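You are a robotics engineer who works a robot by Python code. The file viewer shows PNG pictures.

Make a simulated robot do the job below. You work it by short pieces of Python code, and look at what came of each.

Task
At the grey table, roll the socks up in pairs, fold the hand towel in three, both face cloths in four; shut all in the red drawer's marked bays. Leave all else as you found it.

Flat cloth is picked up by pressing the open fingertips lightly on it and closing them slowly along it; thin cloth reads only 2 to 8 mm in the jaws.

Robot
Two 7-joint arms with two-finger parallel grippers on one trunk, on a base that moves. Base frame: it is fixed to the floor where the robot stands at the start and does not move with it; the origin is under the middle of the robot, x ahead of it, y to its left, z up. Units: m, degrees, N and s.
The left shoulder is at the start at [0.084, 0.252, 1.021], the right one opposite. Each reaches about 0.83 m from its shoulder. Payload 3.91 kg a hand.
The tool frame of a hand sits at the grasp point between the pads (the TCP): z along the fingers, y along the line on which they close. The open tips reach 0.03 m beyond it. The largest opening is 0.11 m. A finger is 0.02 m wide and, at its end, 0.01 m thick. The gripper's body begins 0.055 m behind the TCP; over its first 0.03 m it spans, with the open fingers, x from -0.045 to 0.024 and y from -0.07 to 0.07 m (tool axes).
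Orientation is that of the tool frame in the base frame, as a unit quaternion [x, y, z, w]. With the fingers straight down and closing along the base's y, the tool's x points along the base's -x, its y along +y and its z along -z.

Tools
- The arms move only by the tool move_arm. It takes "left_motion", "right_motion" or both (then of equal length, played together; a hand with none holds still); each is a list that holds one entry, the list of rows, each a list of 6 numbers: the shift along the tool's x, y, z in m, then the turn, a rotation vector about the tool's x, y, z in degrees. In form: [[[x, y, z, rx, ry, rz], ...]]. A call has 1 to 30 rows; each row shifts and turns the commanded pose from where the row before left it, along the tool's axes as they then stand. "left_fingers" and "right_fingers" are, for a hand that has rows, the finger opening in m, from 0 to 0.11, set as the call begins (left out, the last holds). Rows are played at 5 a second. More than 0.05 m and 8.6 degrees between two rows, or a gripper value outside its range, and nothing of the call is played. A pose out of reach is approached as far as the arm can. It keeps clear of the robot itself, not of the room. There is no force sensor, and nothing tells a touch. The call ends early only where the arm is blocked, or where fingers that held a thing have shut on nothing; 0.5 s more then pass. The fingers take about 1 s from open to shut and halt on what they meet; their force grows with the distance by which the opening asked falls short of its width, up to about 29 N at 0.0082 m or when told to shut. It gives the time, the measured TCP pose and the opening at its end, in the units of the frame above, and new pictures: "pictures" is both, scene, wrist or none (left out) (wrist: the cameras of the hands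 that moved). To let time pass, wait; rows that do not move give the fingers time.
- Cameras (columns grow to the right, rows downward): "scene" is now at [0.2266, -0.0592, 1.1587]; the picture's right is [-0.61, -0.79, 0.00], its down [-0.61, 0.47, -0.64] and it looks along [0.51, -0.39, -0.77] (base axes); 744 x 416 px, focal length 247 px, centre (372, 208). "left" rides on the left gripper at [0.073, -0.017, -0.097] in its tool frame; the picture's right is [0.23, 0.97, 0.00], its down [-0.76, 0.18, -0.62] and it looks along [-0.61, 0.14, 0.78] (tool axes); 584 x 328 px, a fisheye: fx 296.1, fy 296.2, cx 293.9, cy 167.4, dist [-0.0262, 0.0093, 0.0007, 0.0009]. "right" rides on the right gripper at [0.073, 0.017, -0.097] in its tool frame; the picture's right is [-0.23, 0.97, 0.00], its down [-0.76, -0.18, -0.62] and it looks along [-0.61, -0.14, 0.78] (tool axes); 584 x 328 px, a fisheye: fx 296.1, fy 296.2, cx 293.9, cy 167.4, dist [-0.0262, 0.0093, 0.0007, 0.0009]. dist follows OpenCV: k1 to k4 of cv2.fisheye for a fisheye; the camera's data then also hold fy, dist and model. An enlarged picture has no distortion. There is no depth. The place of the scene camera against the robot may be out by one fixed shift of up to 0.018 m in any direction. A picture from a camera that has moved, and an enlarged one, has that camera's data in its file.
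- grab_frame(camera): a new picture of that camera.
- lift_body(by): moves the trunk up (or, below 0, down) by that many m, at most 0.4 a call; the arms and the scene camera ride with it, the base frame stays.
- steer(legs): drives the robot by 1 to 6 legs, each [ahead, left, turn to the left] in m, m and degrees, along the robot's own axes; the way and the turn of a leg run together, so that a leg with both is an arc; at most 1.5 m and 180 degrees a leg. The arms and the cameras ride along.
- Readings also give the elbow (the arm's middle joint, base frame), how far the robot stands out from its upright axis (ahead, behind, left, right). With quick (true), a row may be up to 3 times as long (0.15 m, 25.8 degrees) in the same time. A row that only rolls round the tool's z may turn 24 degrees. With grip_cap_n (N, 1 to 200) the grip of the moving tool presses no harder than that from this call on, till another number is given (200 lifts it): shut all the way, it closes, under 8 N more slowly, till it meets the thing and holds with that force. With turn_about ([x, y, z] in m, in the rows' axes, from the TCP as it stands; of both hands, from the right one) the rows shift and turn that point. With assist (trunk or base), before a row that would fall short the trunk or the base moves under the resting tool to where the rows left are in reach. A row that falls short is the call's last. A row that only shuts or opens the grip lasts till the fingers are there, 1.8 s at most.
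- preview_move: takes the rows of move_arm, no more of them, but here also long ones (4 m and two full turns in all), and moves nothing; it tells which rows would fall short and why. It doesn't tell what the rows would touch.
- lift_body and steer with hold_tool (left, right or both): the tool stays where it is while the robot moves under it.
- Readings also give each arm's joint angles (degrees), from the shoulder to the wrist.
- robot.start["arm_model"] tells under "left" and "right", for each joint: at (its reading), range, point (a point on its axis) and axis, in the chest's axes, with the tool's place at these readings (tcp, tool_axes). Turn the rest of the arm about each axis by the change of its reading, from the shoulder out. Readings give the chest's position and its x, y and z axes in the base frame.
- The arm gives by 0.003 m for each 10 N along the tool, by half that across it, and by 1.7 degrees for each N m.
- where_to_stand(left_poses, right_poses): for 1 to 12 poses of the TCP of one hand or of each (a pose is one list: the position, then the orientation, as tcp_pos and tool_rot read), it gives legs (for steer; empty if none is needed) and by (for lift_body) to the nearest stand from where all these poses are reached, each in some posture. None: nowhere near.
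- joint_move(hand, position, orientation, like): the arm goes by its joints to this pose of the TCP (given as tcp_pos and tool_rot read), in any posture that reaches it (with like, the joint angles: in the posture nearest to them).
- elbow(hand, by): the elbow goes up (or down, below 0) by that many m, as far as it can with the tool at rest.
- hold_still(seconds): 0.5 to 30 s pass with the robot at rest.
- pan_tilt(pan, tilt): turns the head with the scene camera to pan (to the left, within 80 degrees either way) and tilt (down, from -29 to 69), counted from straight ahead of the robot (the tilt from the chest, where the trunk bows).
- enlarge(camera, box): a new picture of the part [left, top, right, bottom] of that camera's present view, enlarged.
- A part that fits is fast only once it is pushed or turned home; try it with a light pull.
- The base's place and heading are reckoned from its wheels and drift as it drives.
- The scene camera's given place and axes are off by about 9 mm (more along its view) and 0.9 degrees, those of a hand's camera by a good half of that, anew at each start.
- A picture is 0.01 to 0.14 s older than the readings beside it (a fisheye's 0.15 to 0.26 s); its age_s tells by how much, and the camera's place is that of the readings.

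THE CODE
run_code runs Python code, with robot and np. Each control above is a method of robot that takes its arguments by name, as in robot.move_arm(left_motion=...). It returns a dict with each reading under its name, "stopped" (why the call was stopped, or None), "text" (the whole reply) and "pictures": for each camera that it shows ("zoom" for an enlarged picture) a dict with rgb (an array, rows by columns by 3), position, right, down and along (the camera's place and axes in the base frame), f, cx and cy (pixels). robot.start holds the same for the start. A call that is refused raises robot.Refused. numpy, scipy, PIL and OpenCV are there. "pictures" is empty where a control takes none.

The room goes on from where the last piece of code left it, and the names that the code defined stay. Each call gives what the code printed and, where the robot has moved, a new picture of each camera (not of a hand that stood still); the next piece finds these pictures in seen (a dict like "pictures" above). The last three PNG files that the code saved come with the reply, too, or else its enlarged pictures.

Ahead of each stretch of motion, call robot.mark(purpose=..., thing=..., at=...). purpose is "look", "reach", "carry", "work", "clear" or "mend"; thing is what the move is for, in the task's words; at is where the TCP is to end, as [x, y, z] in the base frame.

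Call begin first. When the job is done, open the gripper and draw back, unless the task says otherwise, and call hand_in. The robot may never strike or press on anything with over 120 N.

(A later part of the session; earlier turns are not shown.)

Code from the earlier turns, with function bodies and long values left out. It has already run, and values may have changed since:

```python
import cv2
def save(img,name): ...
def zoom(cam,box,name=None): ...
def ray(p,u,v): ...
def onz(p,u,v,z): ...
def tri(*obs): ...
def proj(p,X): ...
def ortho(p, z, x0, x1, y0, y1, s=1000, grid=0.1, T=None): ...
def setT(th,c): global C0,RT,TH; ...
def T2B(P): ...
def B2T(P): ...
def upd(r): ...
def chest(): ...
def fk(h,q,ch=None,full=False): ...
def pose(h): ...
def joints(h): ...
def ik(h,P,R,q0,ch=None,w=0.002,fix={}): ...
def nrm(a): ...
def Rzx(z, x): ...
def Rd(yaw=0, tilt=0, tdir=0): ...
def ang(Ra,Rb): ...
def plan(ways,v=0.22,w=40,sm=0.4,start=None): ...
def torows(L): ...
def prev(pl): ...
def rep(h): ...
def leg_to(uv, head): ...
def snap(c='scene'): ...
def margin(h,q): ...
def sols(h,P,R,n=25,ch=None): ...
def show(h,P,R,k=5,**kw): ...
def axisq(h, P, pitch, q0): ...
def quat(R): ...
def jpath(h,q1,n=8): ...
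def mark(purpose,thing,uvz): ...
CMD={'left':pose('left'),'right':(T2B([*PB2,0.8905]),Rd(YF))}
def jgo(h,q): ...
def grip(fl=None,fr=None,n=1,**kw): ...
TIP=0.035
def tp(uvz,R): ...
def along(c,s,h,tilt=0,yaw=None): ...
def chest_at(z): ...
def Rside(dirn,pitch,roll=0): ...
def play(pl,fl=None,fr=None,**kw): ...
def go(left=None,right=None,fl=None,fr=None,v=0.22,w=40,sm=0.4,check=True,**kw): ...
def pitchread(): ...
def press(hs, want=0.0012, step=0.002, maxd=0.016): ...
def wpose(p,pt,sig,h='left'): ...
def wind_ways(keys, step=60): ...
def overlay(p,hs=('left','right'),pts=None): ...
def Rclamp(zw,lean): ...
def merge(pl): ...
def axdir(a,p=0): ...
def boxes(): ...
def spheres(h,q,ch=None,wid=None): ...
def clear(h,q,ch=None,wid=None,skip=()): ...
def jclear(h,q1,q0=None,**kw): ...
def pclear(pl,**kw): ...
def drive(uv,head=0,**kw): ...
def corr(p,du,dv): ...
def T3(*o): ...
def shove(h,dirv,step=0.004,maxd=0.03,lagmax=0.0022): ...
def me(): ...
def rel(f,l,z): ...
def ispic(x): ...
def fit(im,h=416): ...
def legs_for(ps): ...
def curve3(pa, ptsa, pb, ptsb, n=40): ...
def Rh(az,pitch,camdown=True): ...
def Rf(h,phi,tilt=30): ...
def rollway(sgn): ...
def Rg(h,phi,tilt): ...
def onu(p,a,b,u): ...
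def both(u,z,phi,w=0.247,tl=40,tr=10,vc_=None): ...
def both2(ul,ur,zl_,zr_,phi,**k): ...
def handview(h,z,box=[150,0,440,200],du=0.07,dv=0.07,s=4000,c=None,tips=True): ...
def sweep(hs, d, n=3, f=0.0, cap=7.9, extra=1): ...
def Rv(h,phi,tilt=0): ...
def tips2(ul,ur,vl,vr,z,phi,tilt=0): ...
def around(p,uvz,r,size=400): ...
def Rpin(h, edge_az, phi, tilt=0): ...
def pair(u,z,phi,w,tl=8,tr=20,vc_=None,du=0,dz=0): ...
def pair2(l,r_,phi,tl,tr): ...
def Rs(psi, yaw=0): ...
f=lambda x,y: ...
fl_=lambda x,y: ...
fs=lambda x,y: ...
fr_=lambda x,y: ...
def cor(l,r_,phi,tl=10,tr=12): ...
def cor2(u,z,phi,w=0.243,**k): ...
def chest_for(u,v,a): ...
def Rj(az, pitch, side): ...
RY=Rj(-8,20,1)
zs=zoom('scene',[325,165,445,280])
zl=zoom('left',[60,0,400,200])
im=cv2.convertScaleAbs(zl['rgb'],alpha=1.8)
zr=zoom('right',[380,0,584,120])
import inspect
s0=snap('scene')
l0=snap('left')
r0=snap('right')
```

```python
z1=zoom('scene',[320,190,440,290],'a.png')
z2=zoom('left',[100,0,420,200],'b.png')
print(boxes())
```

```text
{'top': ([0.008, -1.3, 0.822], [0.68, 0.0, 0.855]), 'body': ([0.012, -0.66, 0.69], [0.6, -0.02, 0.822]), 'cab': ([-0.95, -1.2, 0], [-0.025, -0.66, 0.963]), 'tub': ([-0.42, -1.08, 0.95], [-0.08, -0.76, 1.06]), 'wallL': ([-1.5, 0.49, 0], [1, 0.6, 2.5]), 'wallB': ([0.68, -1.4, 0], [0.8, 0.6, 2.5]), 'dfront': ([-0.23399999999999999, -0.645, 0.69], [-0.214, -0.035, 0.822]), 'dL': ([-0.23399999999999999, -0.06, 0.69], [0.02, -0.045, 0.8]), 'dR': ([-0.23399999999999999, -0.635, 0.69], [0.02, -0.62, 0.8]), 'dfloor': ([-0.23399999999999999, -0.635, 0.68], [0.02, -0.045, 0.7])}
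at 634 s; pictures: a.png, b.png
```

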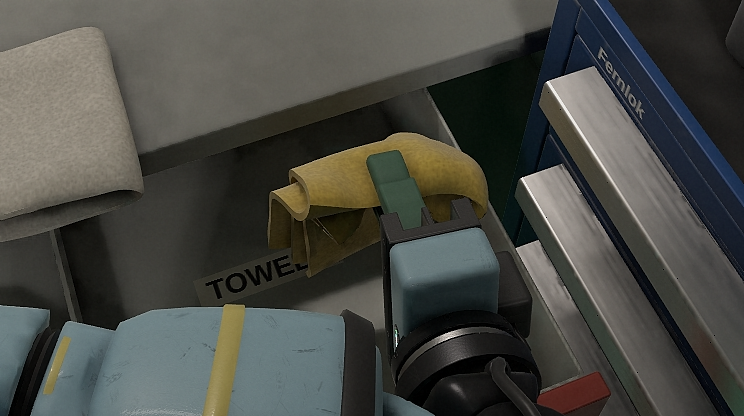

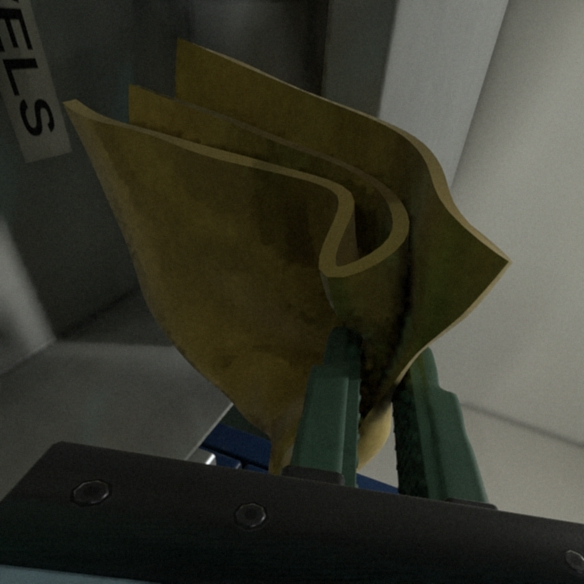

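```python
def W(u,v,z,pitch,az=-7,side=1): return tp((u,v,z),Rj(az,pitch,side))
wA=[W(-0.058,-0.556,0.835,22),W(-0.035,-0.556,0.818,25),W(-0.012,-0.558,0.813,26)]
wB=[W(-0.02,-0.558,0.803,28),W(-0.055,-0.558,0.79,38),W(-0.085,-0.56,0.772,58),W(-0.115,-0.56,0.748,76),W(-0.128,-0.56,0.728,84)]
wC=[W(-0.09,-0.562,0.724,70),W(-0.06,-0.564,0.724,58),W(-0.025,-0.565,0.724,48)]
st=dict(CMD)
for w_ in (wA,wB,wC):
    pl=plan({'left':w_},0.08,30,0.4,st);st={'left':w_[-1]}
    q=joints('left')
    for P,R in pl['left'][1:]:
        q,e,a=ik('left',P,R,q,w=0.01)
        print(B2T(P+TIP*R[:,2]).round(3),round(e,4),clear('left',q,skip=('tip',)),q.round(0))
    print()
print(prev(plan({'left':wA+wB+wC},0.1,35,0.4,CMD))['text'])
```

```text
[-0.074 -0.562  0.888] 0.0 (0.035, 'rail', 'dfront') [  57.   -2. -104.   85.  -20. -106.   19.]
[-0.07  -0.56   0.876] 0.0 (0.029, 'rail', 'dfront') [  56.   -1. -104.   84.  -19. -104.   19.]
[-0.066 -0.559  0.861] 0.0 (0.018, 'rail', 'dfront') [  55.   -1. -104.   82.  -18. -101.   20.]
[-0.061 -0.557  0.845] 0.0 (0.01, 'rail', 'dfront') [  55.   -1. -103.   80.  -17.  -99.   21.]
[-0.052 -0.556  0.832] 0.0 (0.007, 'rail', 'dfront') [  54.   -0. -103.   78.  -16.  -96.   21.]
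[-0.041 -0.556  0.823] 0.0 (0.014, 'rail', 'dfront') [  55.   -0. -102.   76.  -14.  -93.   21.]
[-0.027 -0.557  0.817] 0.0 (0.026, 'rail', 'dfront') [  55.    0. -101.   74.  -13.  -90.   21.]
[-0.016 -0.558  0.814] 0.0 (0.032, 'wrist', 'dfront') [  56.    0. -100.   72.  -12.  -88.   21.]
[-0.012 -0.558  0.813] 0.0 (0.032, 'wrist', 'dfront') [  56.    0. -100.   72.  -12.  -87.   21.]

[-0.015 -0.558  0.81 ] 0.0001 (0.031, 'wrist', 'dfront') [  55.    0. -100.   72.  -12.  -87.   20.]
[-0.025 -0.558  0.803] 0.0 (0.029, 'rail', 'dfront') [ 55.   0. -99.  73. -10. -87.  19.]
[-0.04  -0.558  0.795] 0.0 (0.017, 'rail', 'dfront') [ 54.   0. -98.  74.  -7. -87.  18.]
[-0.054 -0.558  0.79 ] 0.0 (0.011, 'rail', 'dfront') [ 54.   1. -96.  76.  -3. -87.  16.]
[-0.064 -0.559  0.784] 0.0 (0.011, 'rail', 'dfront') [ 54.   1. -94.  78.   2. -86.  14.]
[-0.072 -0.559  0.779] 0.0 (0.016, 'rail', 'dfront') [ 53.   1. -92.  78.   7. -86.  11.]
[-0.081 -0.56   0.774] 0.0 (0.016, 'rail', 'dfront') [ 53.   1. -89.  78.  12. -85.   8.]
[-0.09  -0.56   0.767] 0.0 (0.016, 'rail', 'dfront') [ 53.   1. -87.  77.  17. -84.   5.]
[-0.1  -0.56  0.76] 0.0 (0.015, 'rail', 'dfront') [ 53.   1. -85.  76.  22. -83.   2.]
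[-0.109 -0.56   0.752] 0.0 (0.014, 'rail', 'dfront') [ 52.   1. -83.  74.  27. -82.  -1.]
[-0.119 -0.56   0.741] 0.0 (0.012, 'rail', 'dfront') [ 52.  -0. -81.  70.  32. -81.  -4.]
[-0.125 -0.56   0.732] 0.0 (0.011, 'rail', 'dfront') [ 51.  -1. -79.  67.  36. -80.  -7.]
[-0.128 -0.56   0.728] 0.0 (0.01, 'rail', 'dfront') [ 51.  -2. -79.  66.  37. -80.  -8.]

[-0.124 -0.56   0.727] 0.0002 (0.011, 'rail', 'dfront') [ 47.  -2. -74.  66.  30. -82. -11.]
[-0.113 -0.561  0.726] 0.0 (0.013, 'rail', 'dfront') [ 48.  -2. -75.  66.  27. -80. -10.]
[-0.099 -0.562  0.725] 0.0 (0.017, 'rail', 'dfront') [ 48.  -2. -77.  66.  22. -79.  -7.]
[-0.085 -0.562  0.724] 0.0 (0.017, 'rail', 'dfront') [ 48.  -2. -79.  66.  18. -77.  -4.]
[-0.071 -0.563  0.724] 0.0 (0.019, 'rail', 'dfront') [ 48.  -2. -81.  65.  13. -76.  -2.]
[-0.057 -0.564  0.724] 0.0 (0.021, 'box', 'dR') [ 48.  -2. -83.  63.   8. -74.   1.]
[-0.041 -0.565  0.724] 0.0 (0.018, 'box', 'dR') [ 48.  -3. -84.  61.   3. -72.   4.]
[-0.029 -0.565  0.724] 0.0 (0.017, 'box', 'dR') [ 48.  -3. -85.  59.   0. -71.   6.]
[-0.025 -0.565  0.724] 0.0 (0.016, 'box', 'dR') [ 48.  -3. -86.  58.  -1. -71.   7.]

every row is in reach
at 634 s; pictures: scene
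```

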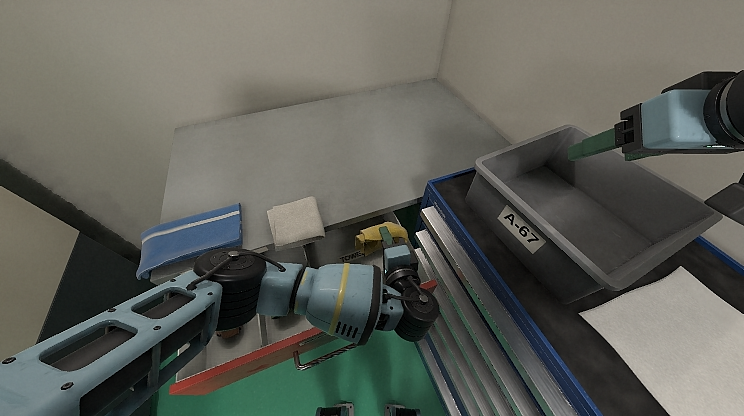

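```python
mark('carry','yellow face cloth',(-0.045,-0.554,0.83))
wA=[W(-0.052,-0.556,0.84,24),W(-0.032,-0.556,0.82,26),W(-0.014,-0.558,0.813,26)]
r=go(left=wA,v=0.08,w=30)
z1=zoom('scene',[320,190,440,290],'a.png')
z2=zoom('left',[60,0,420,220],'b.png')
```

```text
left uvz [-0.0456 -0.5543  0.8287] w 0.0144 q [  55.5    0.1 -100.5   71.9  -12.6  -87.3   20.5] elbow [-0.17 -0.25  1.03] err [-0.0004 -0.0001  0.0004] 0.3
at 636 s; pictures: scene, left, a.png, b.png
```

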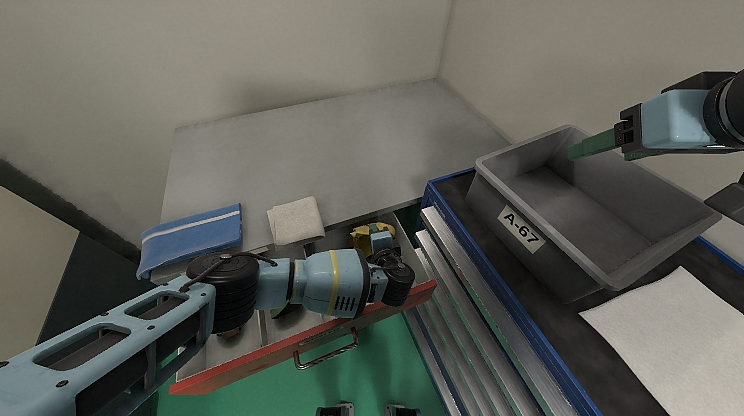

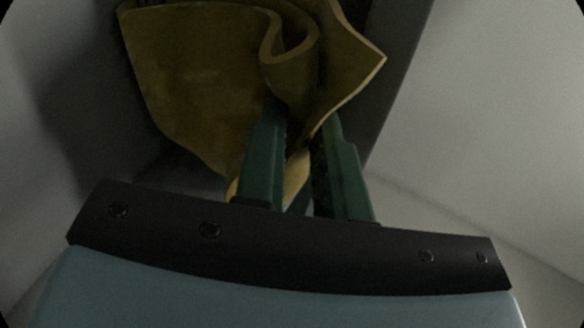

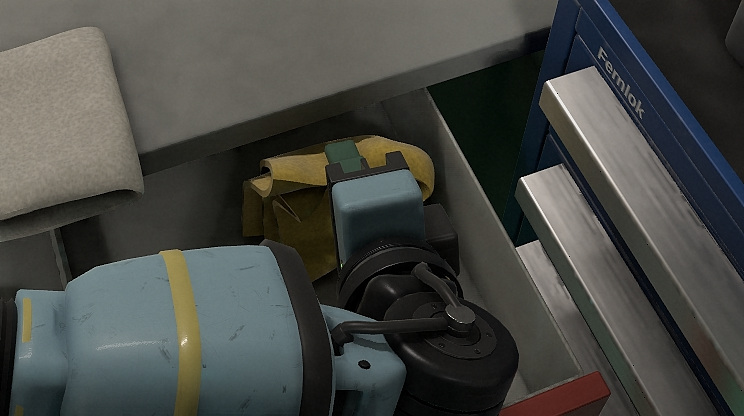

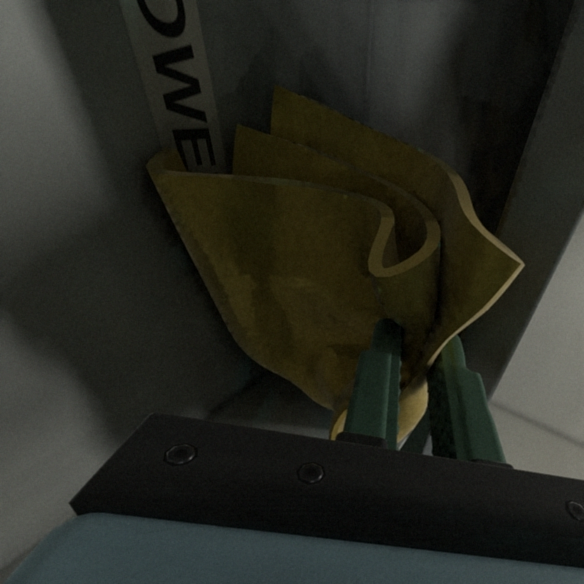

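```python
for px in [(148,165),(165,150),(238,125),(275,87),(240,345)]:
    print(px,[B2T(onz(z2,*px,z)).round(3) for z in (0.71,0.725)])
z3=zoom('left',[100,0,260,160]);save(np.clip(z3['rgb'].astype(float)*2.2,0,255).astype(np.uint8),'a.png')
z4=zoom('scene',[345,212,405,252]);save(np.clip(z4['rgb'].astype(float)*1.6,0,255).astype(np.uint8),'b.png')
```

```text
(148, 165) [array([-0.042, -0.512,  0.71 ]), array([-0.051, -0.507,  0.725])]
(165, 150) [array([-0.034, -0.508,  0.71 ]), array([-0.044, -0.504,  0.725])]
(238, 125) [array([ 0.002, -0.501,  0.71 ]), array([-0.012, -0.497,  0.725])]
(275, 87) [array([ 0.026, -0.487,  0.71 ]), array([ 0.01 , -0.485,  0.725])]
(240, 345) [array([-0.021, -0.605,  0.71 ]), array([-0.033, -0.591,  0.725])]
at 636 s; pictures: a.png, b.png
```

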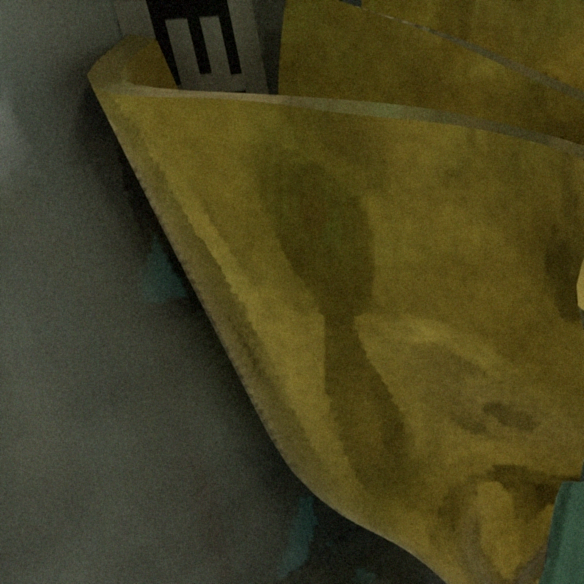

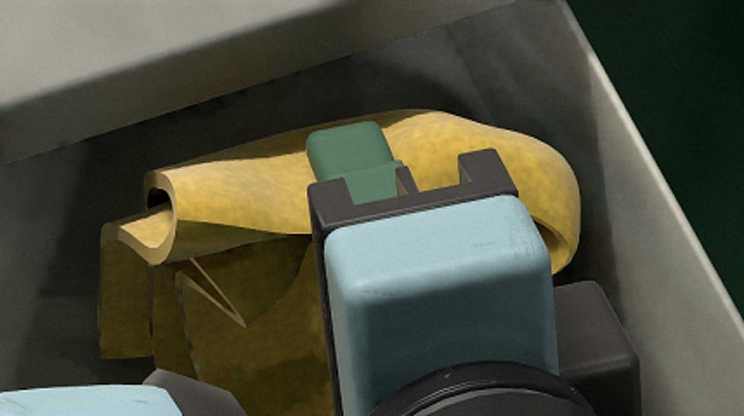

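```python
wB=[W(-0.04,-0.558,0.809,33),W(-0.07,-0.558,0.801,48),W(-0.10,-0.559,0.784,64),W(-0.13,-0.56,0.757,81),W(-0.14,-0.56,0.738,89)]
pl=plan({'left':wB},0.08,30,0.4,CMD);q=joints('left')
mn=9
for P,R in pl['left'][1:]:
    q,e,a=ik('left',P,R,q,w=0.01);c=clear('left',q,skip=('tip',));mn=min(mn,c[0])
    print(B2T(P+TIP*R[:,2]).round(3),round(e,4),c,q.round(0))
if mn>0.008:
    mark('carry','yellow face cloth',(-0.14,-0.56,0.773))
    r=go(left=wB,v=0.08,w=30)
    z1=zoom('scene',[320,200,440,300]);save(np.clip(z1['rgb'].astype(float)*1.4,0,255).astype(np.uint8),'a.png')
    l=snap('left');save(cv2.resize(np.clip(l['rgb'].astype(float)*1.8,0,255).astype(np.uint8),None,fx=2,fy=2),'b.png')
```

```text
[-0.019 -0.558  0.812] 0.0 (0.035, 'rail', 'dfront') [  55.    0. -100.   73.  -11.  -87.   20.]
[-0.031 -0.558  0.81 ] 0.0 (0.027, 'rail', 'dfront') [ 55.   1. -99.  75.  -9. -88.  18.]
[-0.045 -0.558  0.807] 0.0 (0.022, 'rail', 'dfront') [ 55.   1. -97.  78.  -4. -89.  16.]
[-0.057 -0.558  0.804] 0.0 (0.025, 'rail', 'dfront') [ 55.   2. -94.  80.   1. -89.  14.]
[-0.069 -0.558  0.8  ] 0.0 (0.026, 'rail', 'dfront') [ 55.   2. -92.  81.   6. -89.  11.]
[-0.08  -0.558  0.795] 0.0 (0.026, 'rail', 'dfront') [ 54.   2. -89.  82.  11. -88.   9.]
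[-0.091 -0.559  0.788] 0.0 (0.026, 'rail', 'dfront') [ 54.   2. -87.  81.  16. -88.   6.]
[-0.102 -0.559  0.781] 0.0 (0.026, 'rail', 'dfront') [ 53.   2. -85.  80.  22. -87.   4.]
[-0.113 -0.559  0.772] 0.0 (0.024, 'rail', 'dfront') [ 53.   1. -83.  78.  27. -86.   1.]
[-0.123 -0.56   0.763] 0.0 (0.022, 'rail', 'dfront') [ 52.   1. -80.  75.  31. -85.  -3.]
[-0.132 -0.56   0.751] 0.0 (0.019, 'rail', 'dfront') [ 52.  -0. -78.  71.  36. -84.  -6.]
[-0.138 -0.56   0.742] 0.0 (0.016, 'rail', 'dfront') [ 51.  -1. -77.  68.  40. -83.  -9.]
[-0.14  -0.56   0.738] 0.0 (0.015, 'rail', 'dfront') [ 51.  -2. -76.  66.  41. -83. -11.]
left uvz [-0.1408 -0.5593  0.7735] w 0.0086 q [ 51.7  -1.4 -77.4  66.7  41.9 -82.2 -10.3] elbow [-0.18 -0.26  1.02] err [-0.0002  0.0006  0.0005] 0.4
at 639 s; pictures: scene, left, a.png, b.png
```

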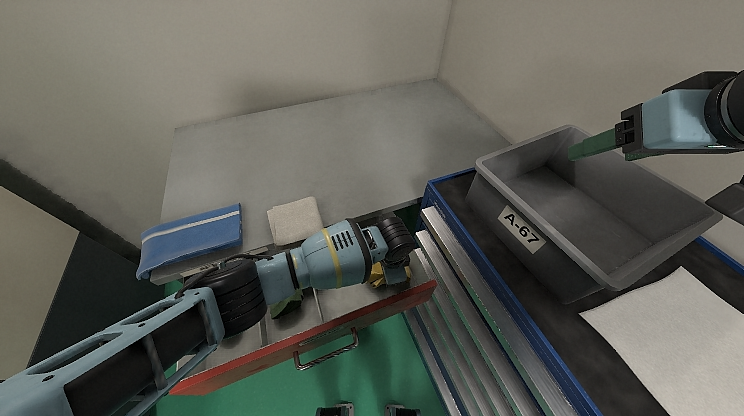

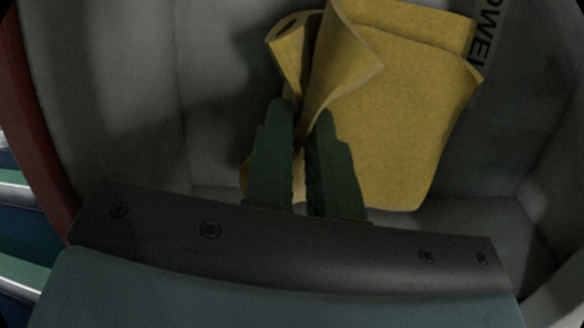

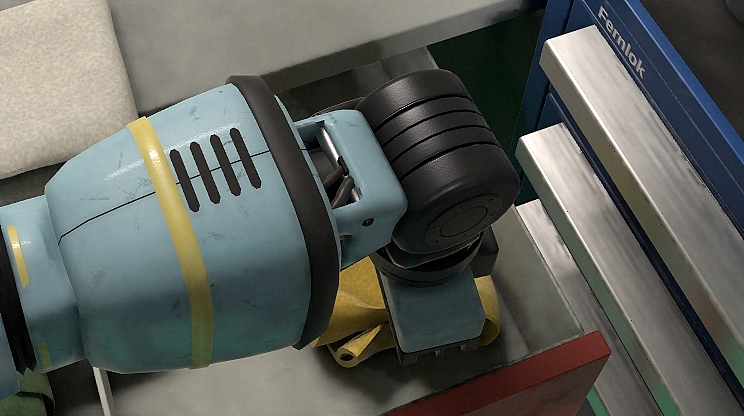

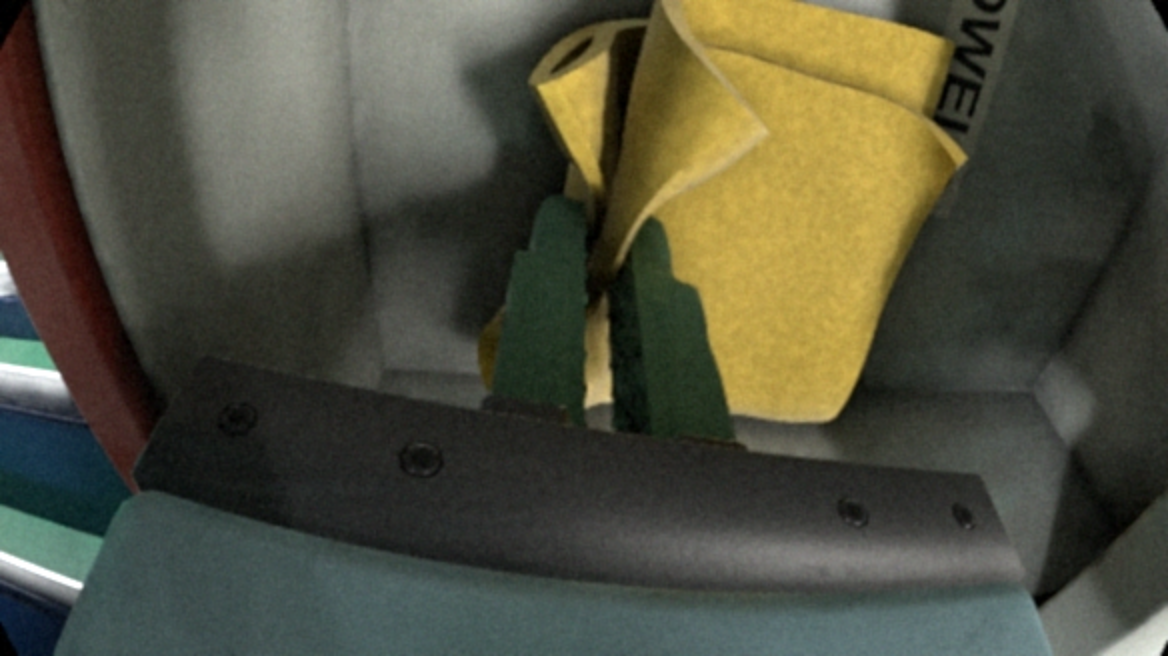

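```python
z3=zoom('left',[220,0,500,230]);save(np.clip(z3['rgb'].astype(float)*1.8,0,255).astype(np.uint8),'a.png')
z4=zoom('scene',[360,250,420,295]);save(np.clip(z4['rgb'].astype(float)*1.5,0,255).astype(np.uint8),'b.png')
im=ortho(l,0.715,-0.24,0.1,-0.66,-0.42,s=2500,grid=0.05,T=T2B);save(np.clip(im.astype(float)*1.6,0,255).astype(np.uint8),'c.png')
```

```text
at 639 s; pictures: a.png, b.png, c.png
```

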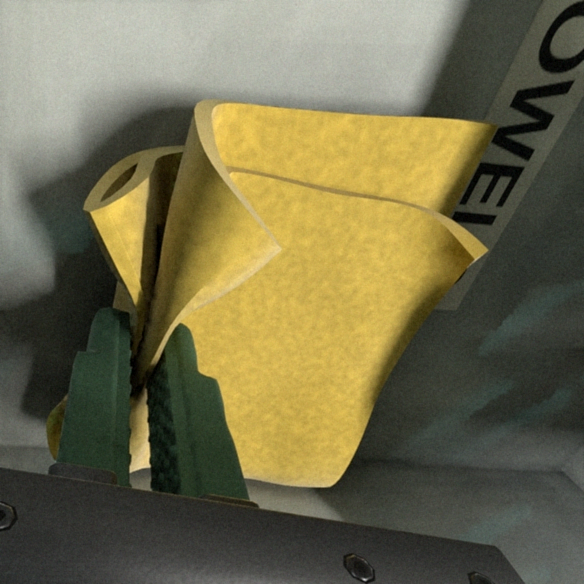

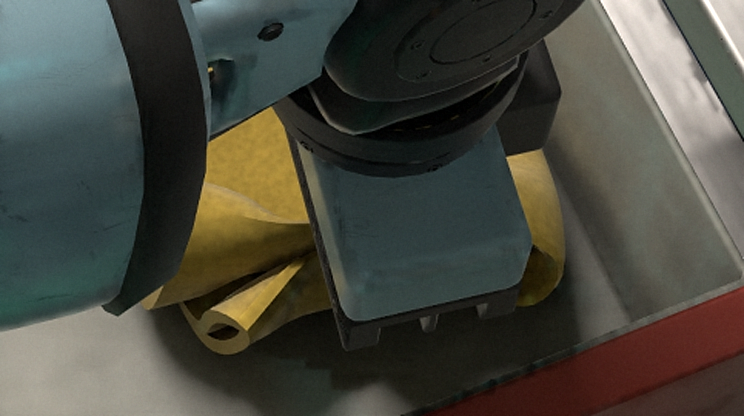

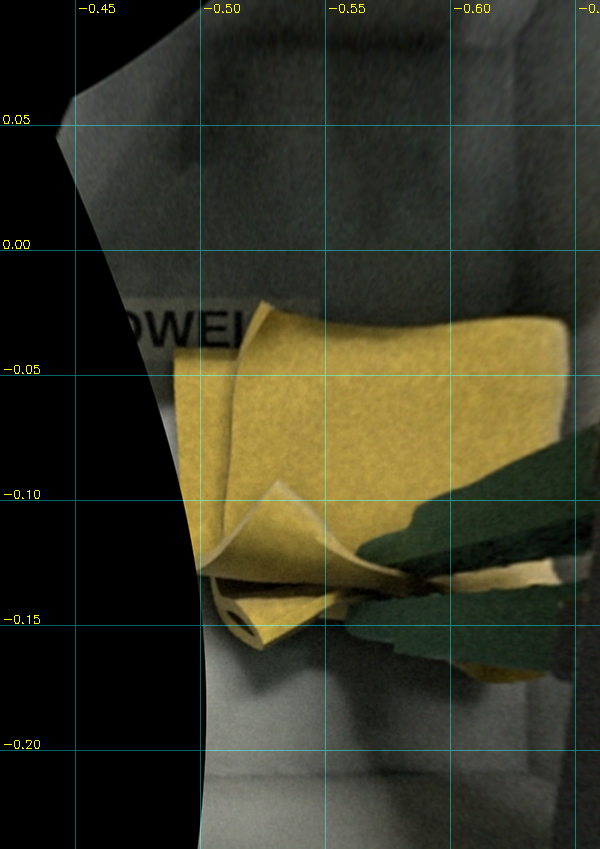

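```python
wC=[W(-0.126,-0.559,0.728,82),W(-0.092,-0.558,0.725,68),W(-0.06,-0.558,0.724,56),W(-0.032,-0.558,0.724,48)]
pl=plan({'left':wC},0.06,25,0.4,CMD);print(pclear(pl,skip=('tip',)))
mark('carry','yellow face cloth',(-0.055,-0.555,0.75))
r=go(left=wC,v=0.06,w=25)
def bright(p,k=1.7): return np.clip(p['rgb'].astype(float)*k,0,255).astype(np.uint8)
z3=zoom('left',[200,0,500,230]);save(bright(z3,2.2),'a.png')
z4=zoom('scene',[330,210,430,290]);save(bright(z4,1.5),'b.png')
```

```text
{'left': ((0.009, 'rail', 'dfront'), array([ 52.,  -2., -93.,  61.,   4., -72.,  12.]))}
left uvz [-0.0559 -0.5547  0.7512] w 0.0086 q [ 51.   -1.5 -91.7  61.8   2.8 -72.4  10.8] elbow [-0.19 -0.26  1.02] err [-0.0006  0.0005  0.0012] 0.1
at 642 s; pictures: scene, left, a.png, b.png
```

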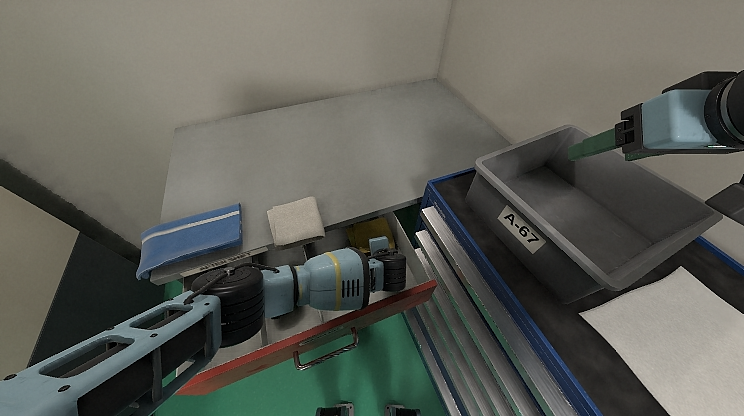

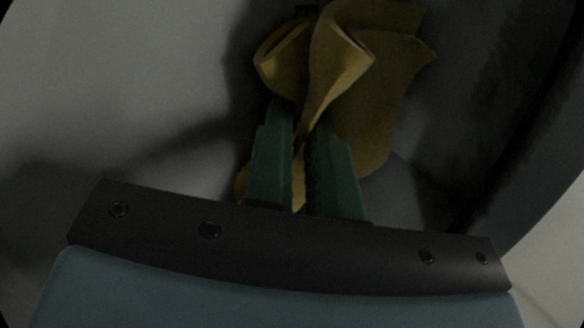

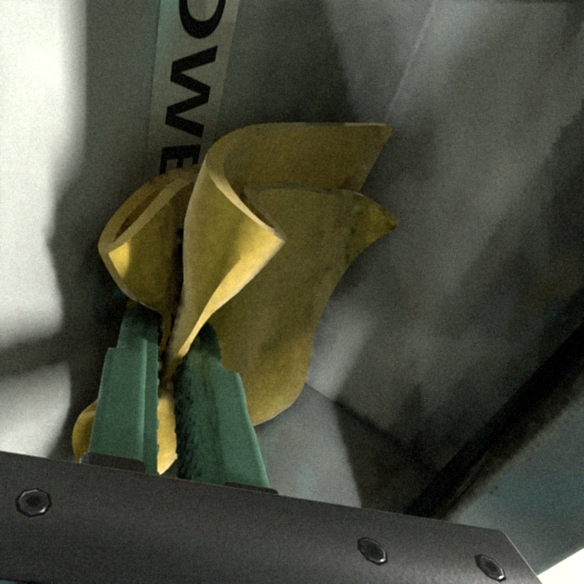

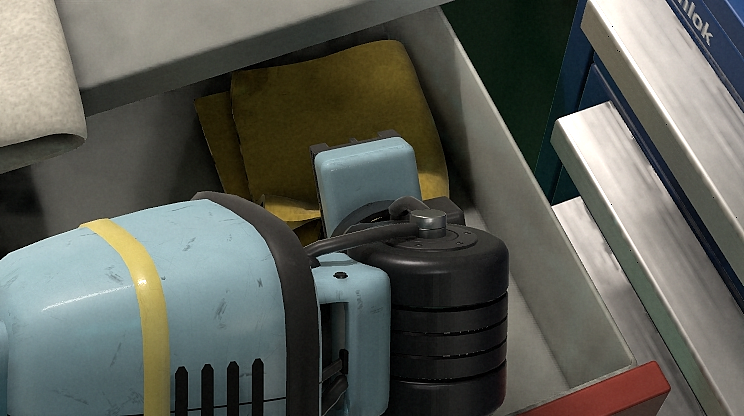

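```python
wD=[W(-0.036,-0.558,0.729,49),W(-0.056,-0.558,0.736,54),W(-0.078,-0.556,0.752,60),W(-0.088,-0.54,0.80,52),W(-0.085,-0.50,0.85,36)]
pl=plan({'left':wD},[0.01,0.05,0.08,0.15,0.15],35,0.4,CMD);print(pclear(pl,wid=0.028,skip=('tip',)))
mark('clear','yellow face cloth',(-0.113,-0.497,0.87))
r=go(left=wD,fl=0.028,v=[0.01,0.05,0.08,0.15,0.15],w=35)
z4=zoom('scene',[330,200,430,280]);save(bright(z4,1.7),'b.png')
z3=zoom('left',[0,0,400,260]);save(bright(z3,1.8),'a.png')
```

```text
{'left': ((0.016, 'rail', 'dfront'), array([  54.,   11.,  -96.,  101.,   -7., -102.,   15.]))}
left uvz [-0.1132 -0.4965  0.871 ] w 0.0276 q [  54.9   10.7  -97.5  100.9   -5.4 -102.2   15.8] elbow [-0.15 -0.2   1.03] err [-0.0001  0.0001  0.0004] 0.1
at 645 s; pictures: scene, left, b.png, a.png
```

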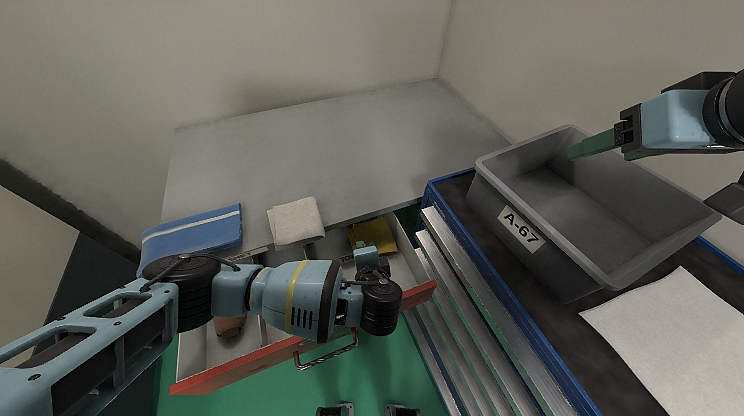

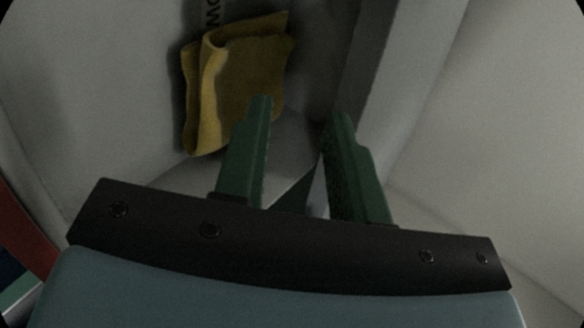

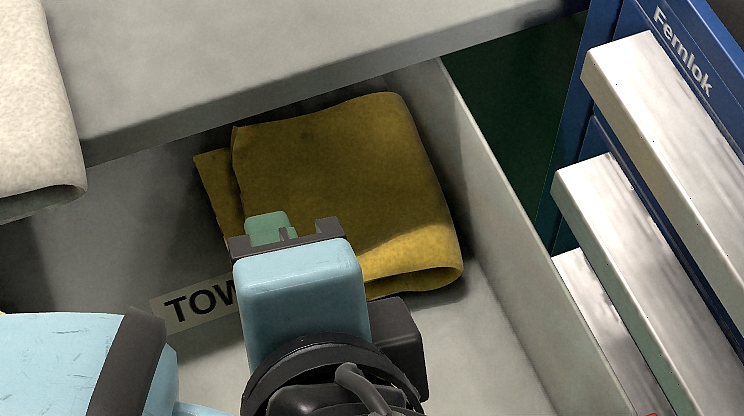

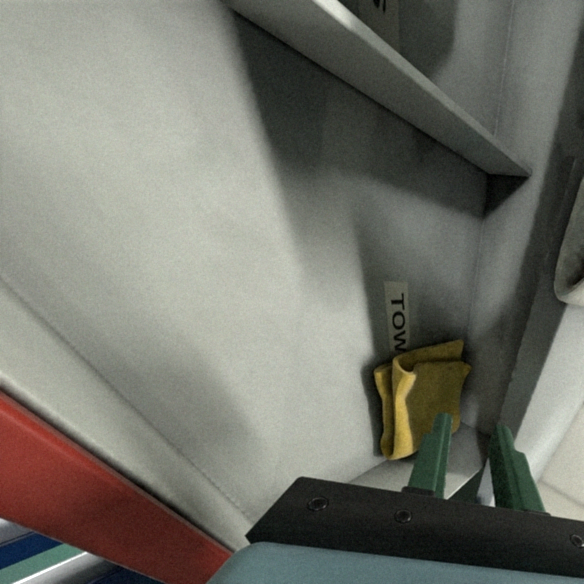

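```python
z3=zoom('left',[160,0,320,170]);save(bright(z3,2.4),'a.png')
im=ortho(z3,0.72,-0.1,0.1,-0.66,-0.44,s=3000,grid=0.05,T=T2B);save(np.clip(im.astype(float)*2.2,0,255).astype(np.uint8),'b.png')
im=ortho(z4,0.72,-0.1,0.1,-0.66,-0.44,s=3000,grid=0.05,T=T2B);save(np.clip(im.astype(float)*2.0,0,255).astype(np.uint8),'c.png')
```

```text
at 645 s; pictures: a.png, b.png, c.png
```

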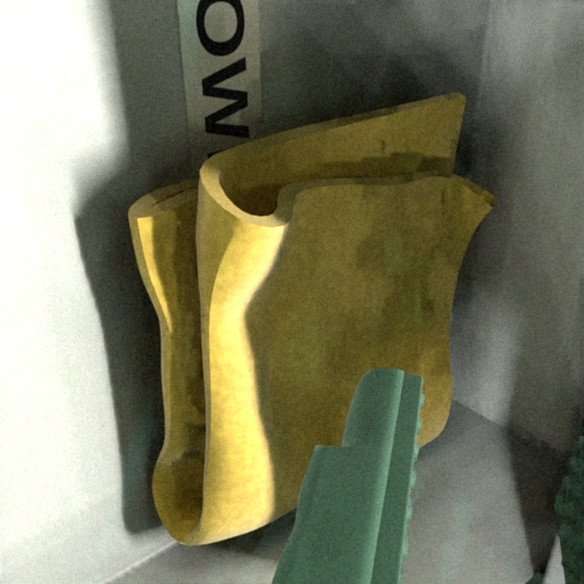

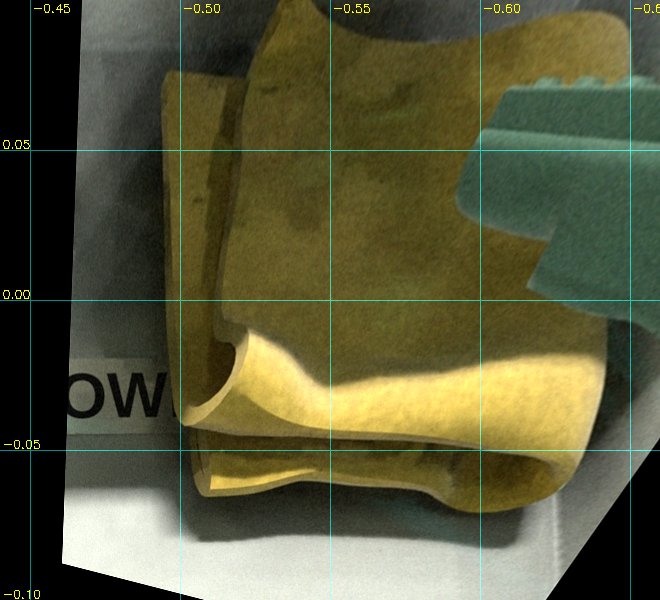

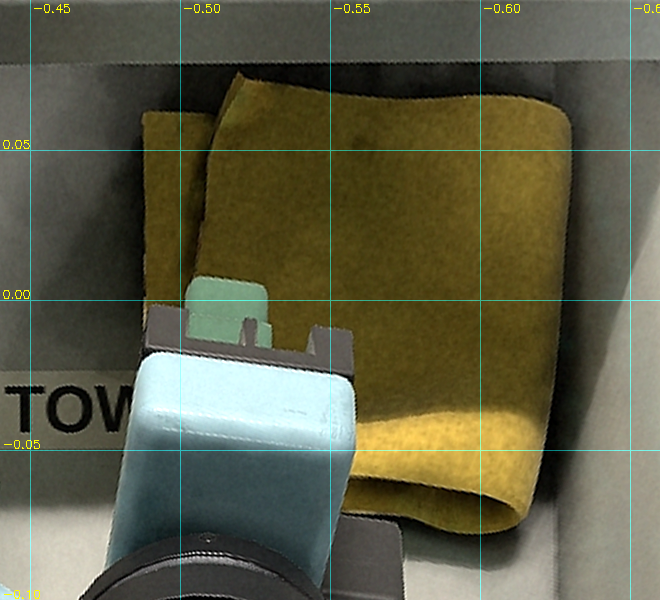

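```python
z5=zoom('scene',[240,180,350,260]);save(z5['rgb'],'a.png')
im=ortho(z5,0.865,-0.07,0.15,-0.47,-0.24,s=3000,grid=0.05,T=T2B);save(im,'b.png')
z6=zoom('scene',[120,185,260,295]);im=ortho(z6,0.86,-0.03,0.22,-0.26,0.08,s=2500,grid=0.05,T=T2B);save(im,'c.png')
```

```text
at 645 s; pictures: a.png, b.png, c.png
```

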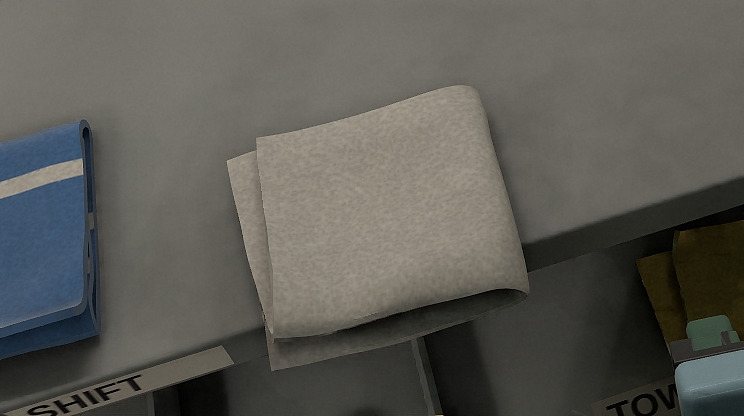

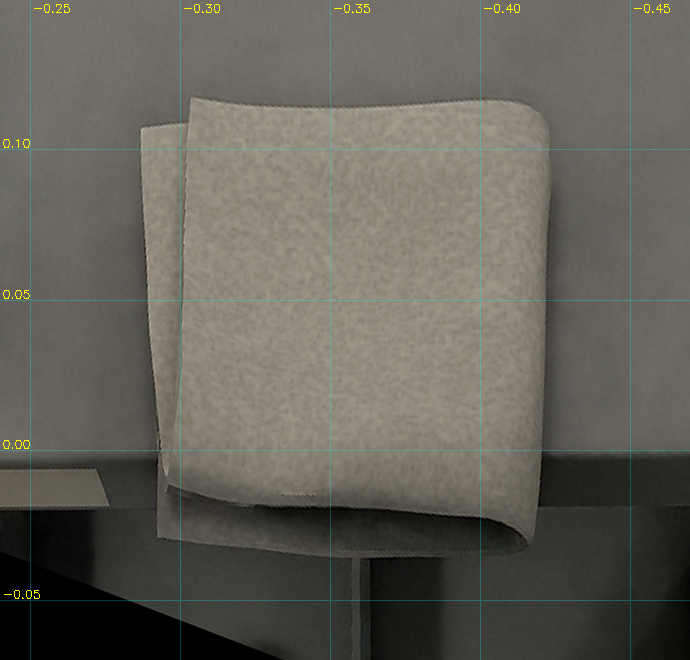

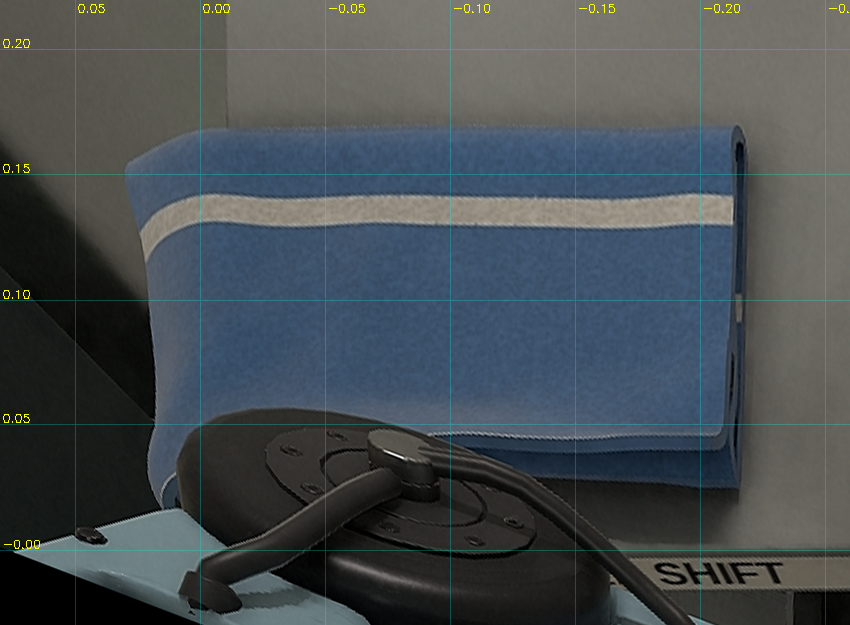

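```python
wE=[W(-0.078,-0.40,0.868,24,-8),W(-0.05,-0.357,0.866,20,-8)]
pl=plan({'left':wE},[0.18,0.1],35,0.4,CMD);print(pclear(pl,wid=0.07),prev(pl)['text'])
wF=[W(-0.028,-0.357,0.858,20,-8),W(0.004,-0.357,0.858,20,-8)]
pl=plan({'left':wE+wF},0.1,35,0.4,CMD);print(pclear(pl,wid=0.07,skip=('tip',)),prev(pl)['text'])
mark('reach','white face cloth',(-0.029,-0.352,0.87))
r=go(left=wE,fl=0.07,v=[0.18,0.1],w=35)
z3=zoom('left',[120,0,460,230]);save(bright(z3,1.3),'a.png')
z4=zoom('scene',[240,180,360,280]);save(bright(z4,1.2),'b.png')
```

```text
{'left': ((0.031, 'rail', 'dfront'), array([  56.,   33., -111.,  116.,  -27., -104.,   24.]))} every row is in reach
{'left': ((0.031, 'rail', 'dfront'), array([  59.,   35., -109.,  110.,  -23.,  -94.,   26.]))} every row is in reach
left uvz [-0.0829 -0.3523  0.878 ] w 0.0697 q [  56.6   32.7 -111.3  116.4  -26.5 -103.5   24.4] elbow [-0.13 -0.07  1.06] err [-0.0003  0.0001  0.    ] 0.4
at 647 s; pictures: scene, left, a.png, b.png
```

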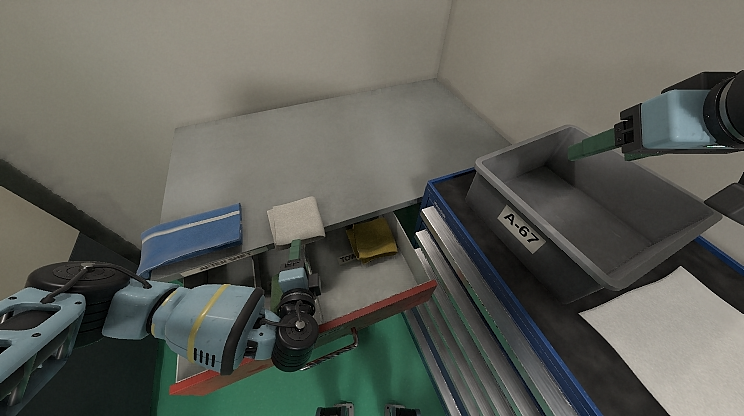

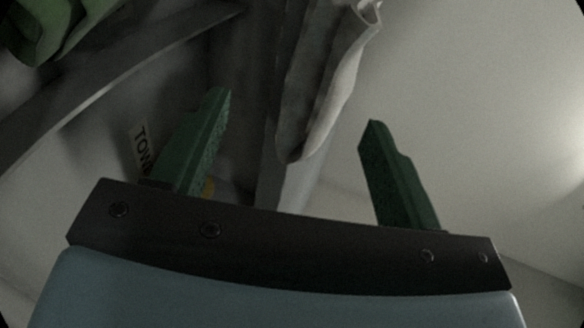

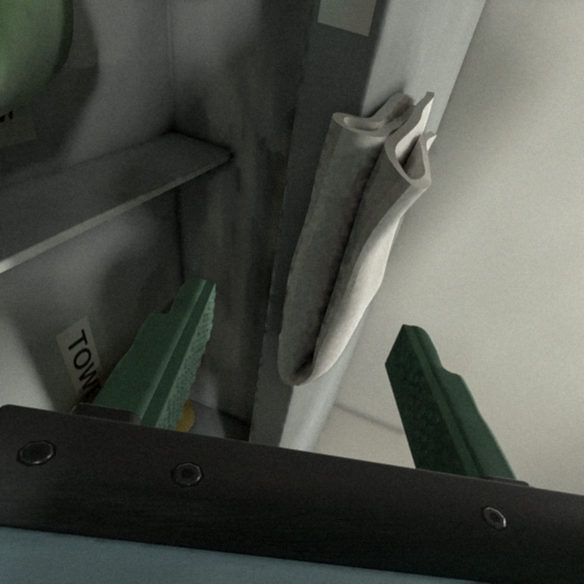

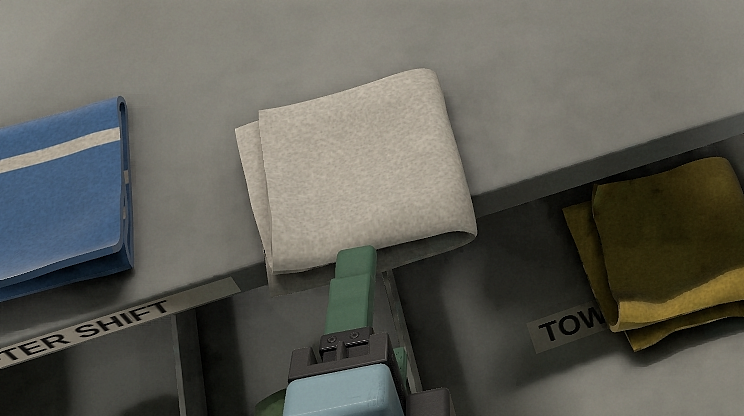

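```python
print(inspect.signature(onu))
def onv(p,x,y,v):
    o,d=ray(p,x,y);o=B2T(o);d=RT.T@d;return o+d*(v-o[1])/d[1]
def onU(p,x,y,u):
    o,d=ray(p,x,y);o=B2T(o);d=RT.T@d;return o+d*(u-o[0])/d[0]
for px in [(333,116),(303,235),(280,370),(412,183),(365,250),(385,272),(300,383)]:
    print(px,onU(z3,*px,-0.026).round(3),onU(z3,*px,-0.015).round(3))
print(T3((z3,333,116),(z4,269,290)),T3((z3,412,183),(z4,274,273)))
```

```text
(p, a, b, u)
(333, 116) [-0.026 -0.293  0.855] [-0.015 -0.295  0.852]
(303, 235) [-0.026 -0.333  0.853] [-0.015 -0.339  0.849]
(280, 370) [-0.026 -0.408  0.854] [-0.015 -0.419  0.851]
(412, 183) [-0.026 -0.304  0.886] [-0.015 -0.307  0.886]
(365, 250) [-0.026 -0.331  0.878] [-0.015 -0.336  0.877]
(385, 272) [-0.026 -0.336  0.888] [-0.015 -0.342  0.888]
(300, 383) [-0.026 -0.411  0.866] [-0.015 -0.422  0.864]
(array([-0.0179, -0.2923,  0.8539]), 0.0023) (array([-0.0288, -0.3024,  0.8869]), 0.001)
at 647 s; pictures: none, as the robot has not moved
```

```python
wF=[W(-0.028,-0.357,0.861,20,-8),W(0.004,-0.357,0.859,20,-8)]
r=go(left=wF,v=0.06,w=35)
grip(fl=0)
z3=zoom('left',[120,0,460,230]);save(bright(z3,1.3),'a.png')
z4=zoom('scene',[240,180,360,280]);save(bright(z4,1.2),'b.png')
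```

```text
left uvz [-0.0285 -0.3524  0.8719] w 0.0697 q [  59.    35.  -108.3  110.4  -23.6  -94.1   25. ] elbow [-0.12 -0.06  1.07] err [ 0.0001 -0.      0.0009] 0.2
left uvz [-0.0291 -0.3524  0.8734] w 0.0099 q [  58.9   35.  -108.3  110.5  -24.   -94.4   24.9] elbow [-0.12 -0.06  1.07] t 649.7
at 650 s; pictures: scene, left, a.png, b.png
```

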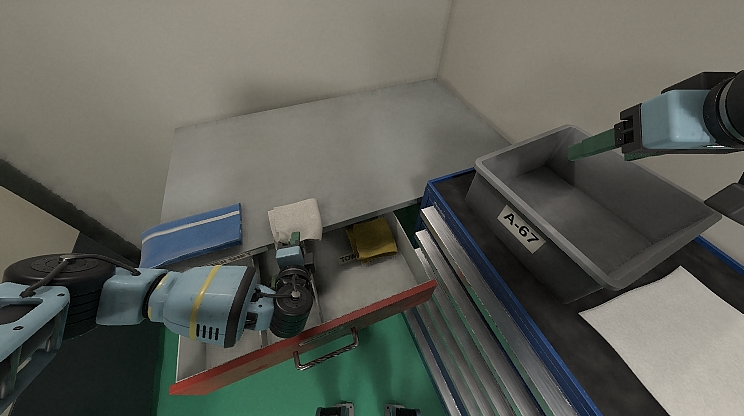

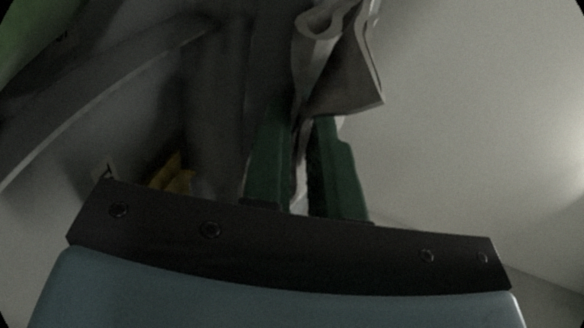

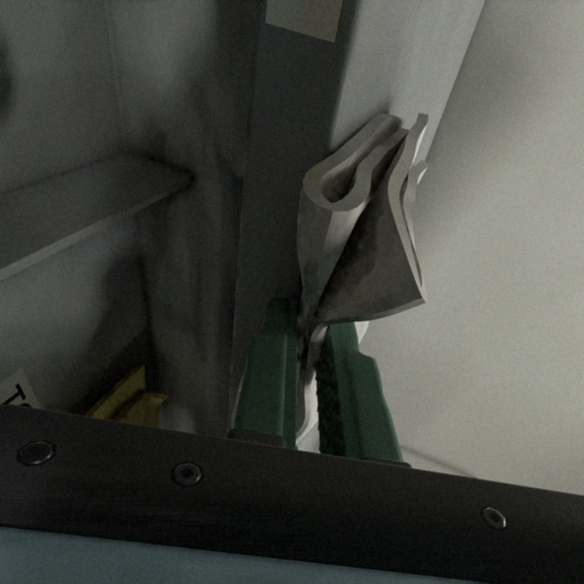

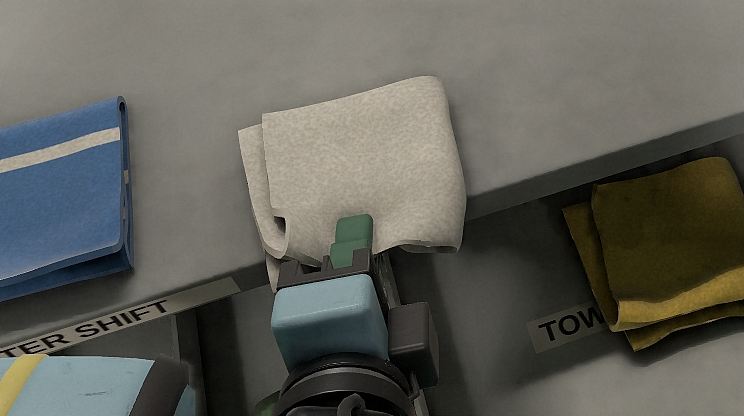

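```python
print('divider top end',B2T(onz(z3,192,178,0.755)).round(3),B2T(onz(z3,0,265,0.755)).round(3),B2T(onz(z3,0,212,0.755)).round(3))
wG=[W(0.0,-0.359,0.882,18,-8),W(-0.04,-0.385,0.893,16,-8),W(-0.074,-0.428,0.89,16,-8),W(-0.066,-0.434,0.865,20,-8)]
pl=plan({'left':wG},0.09,30,0.4,CMD);print(pclear(pl,skip=('tip',)),prev(pl)['text'])
mark('carry','white face cloth',(-0.16,-0.43,0.773))
r=go(left=wG,v=0.09,w=30)
z3=zoom('left',[60,0,420,220]);save(bright(z3,1.5),'a.png')
z4=zoom('scene',[270,190,390,290]);save(bright(z4,1.3),'b.png')
```

```text
divider top end [ 0.096 -0.355  0.755] [-0.03  -0.355  0.755] [-0.023 -0.338  0.755]
{'left': ((0.025, 'rail', 'dfront'), array([  54.,   20., -107.,  107.,  -24., -106.,   20.]))} every row is in reach
left uvz [-0.0993 -0.4295  0.8773] w 0.0098 q [  49.9   20.8 -101.5  107.1  -28.4 -104.2   16. ] elbow [-0.16 -0.13  1.02] err [-0.0007 -0.0001  0.0003] 0.3
at 653 s; pictures: scene, left, a.png, b.png
```

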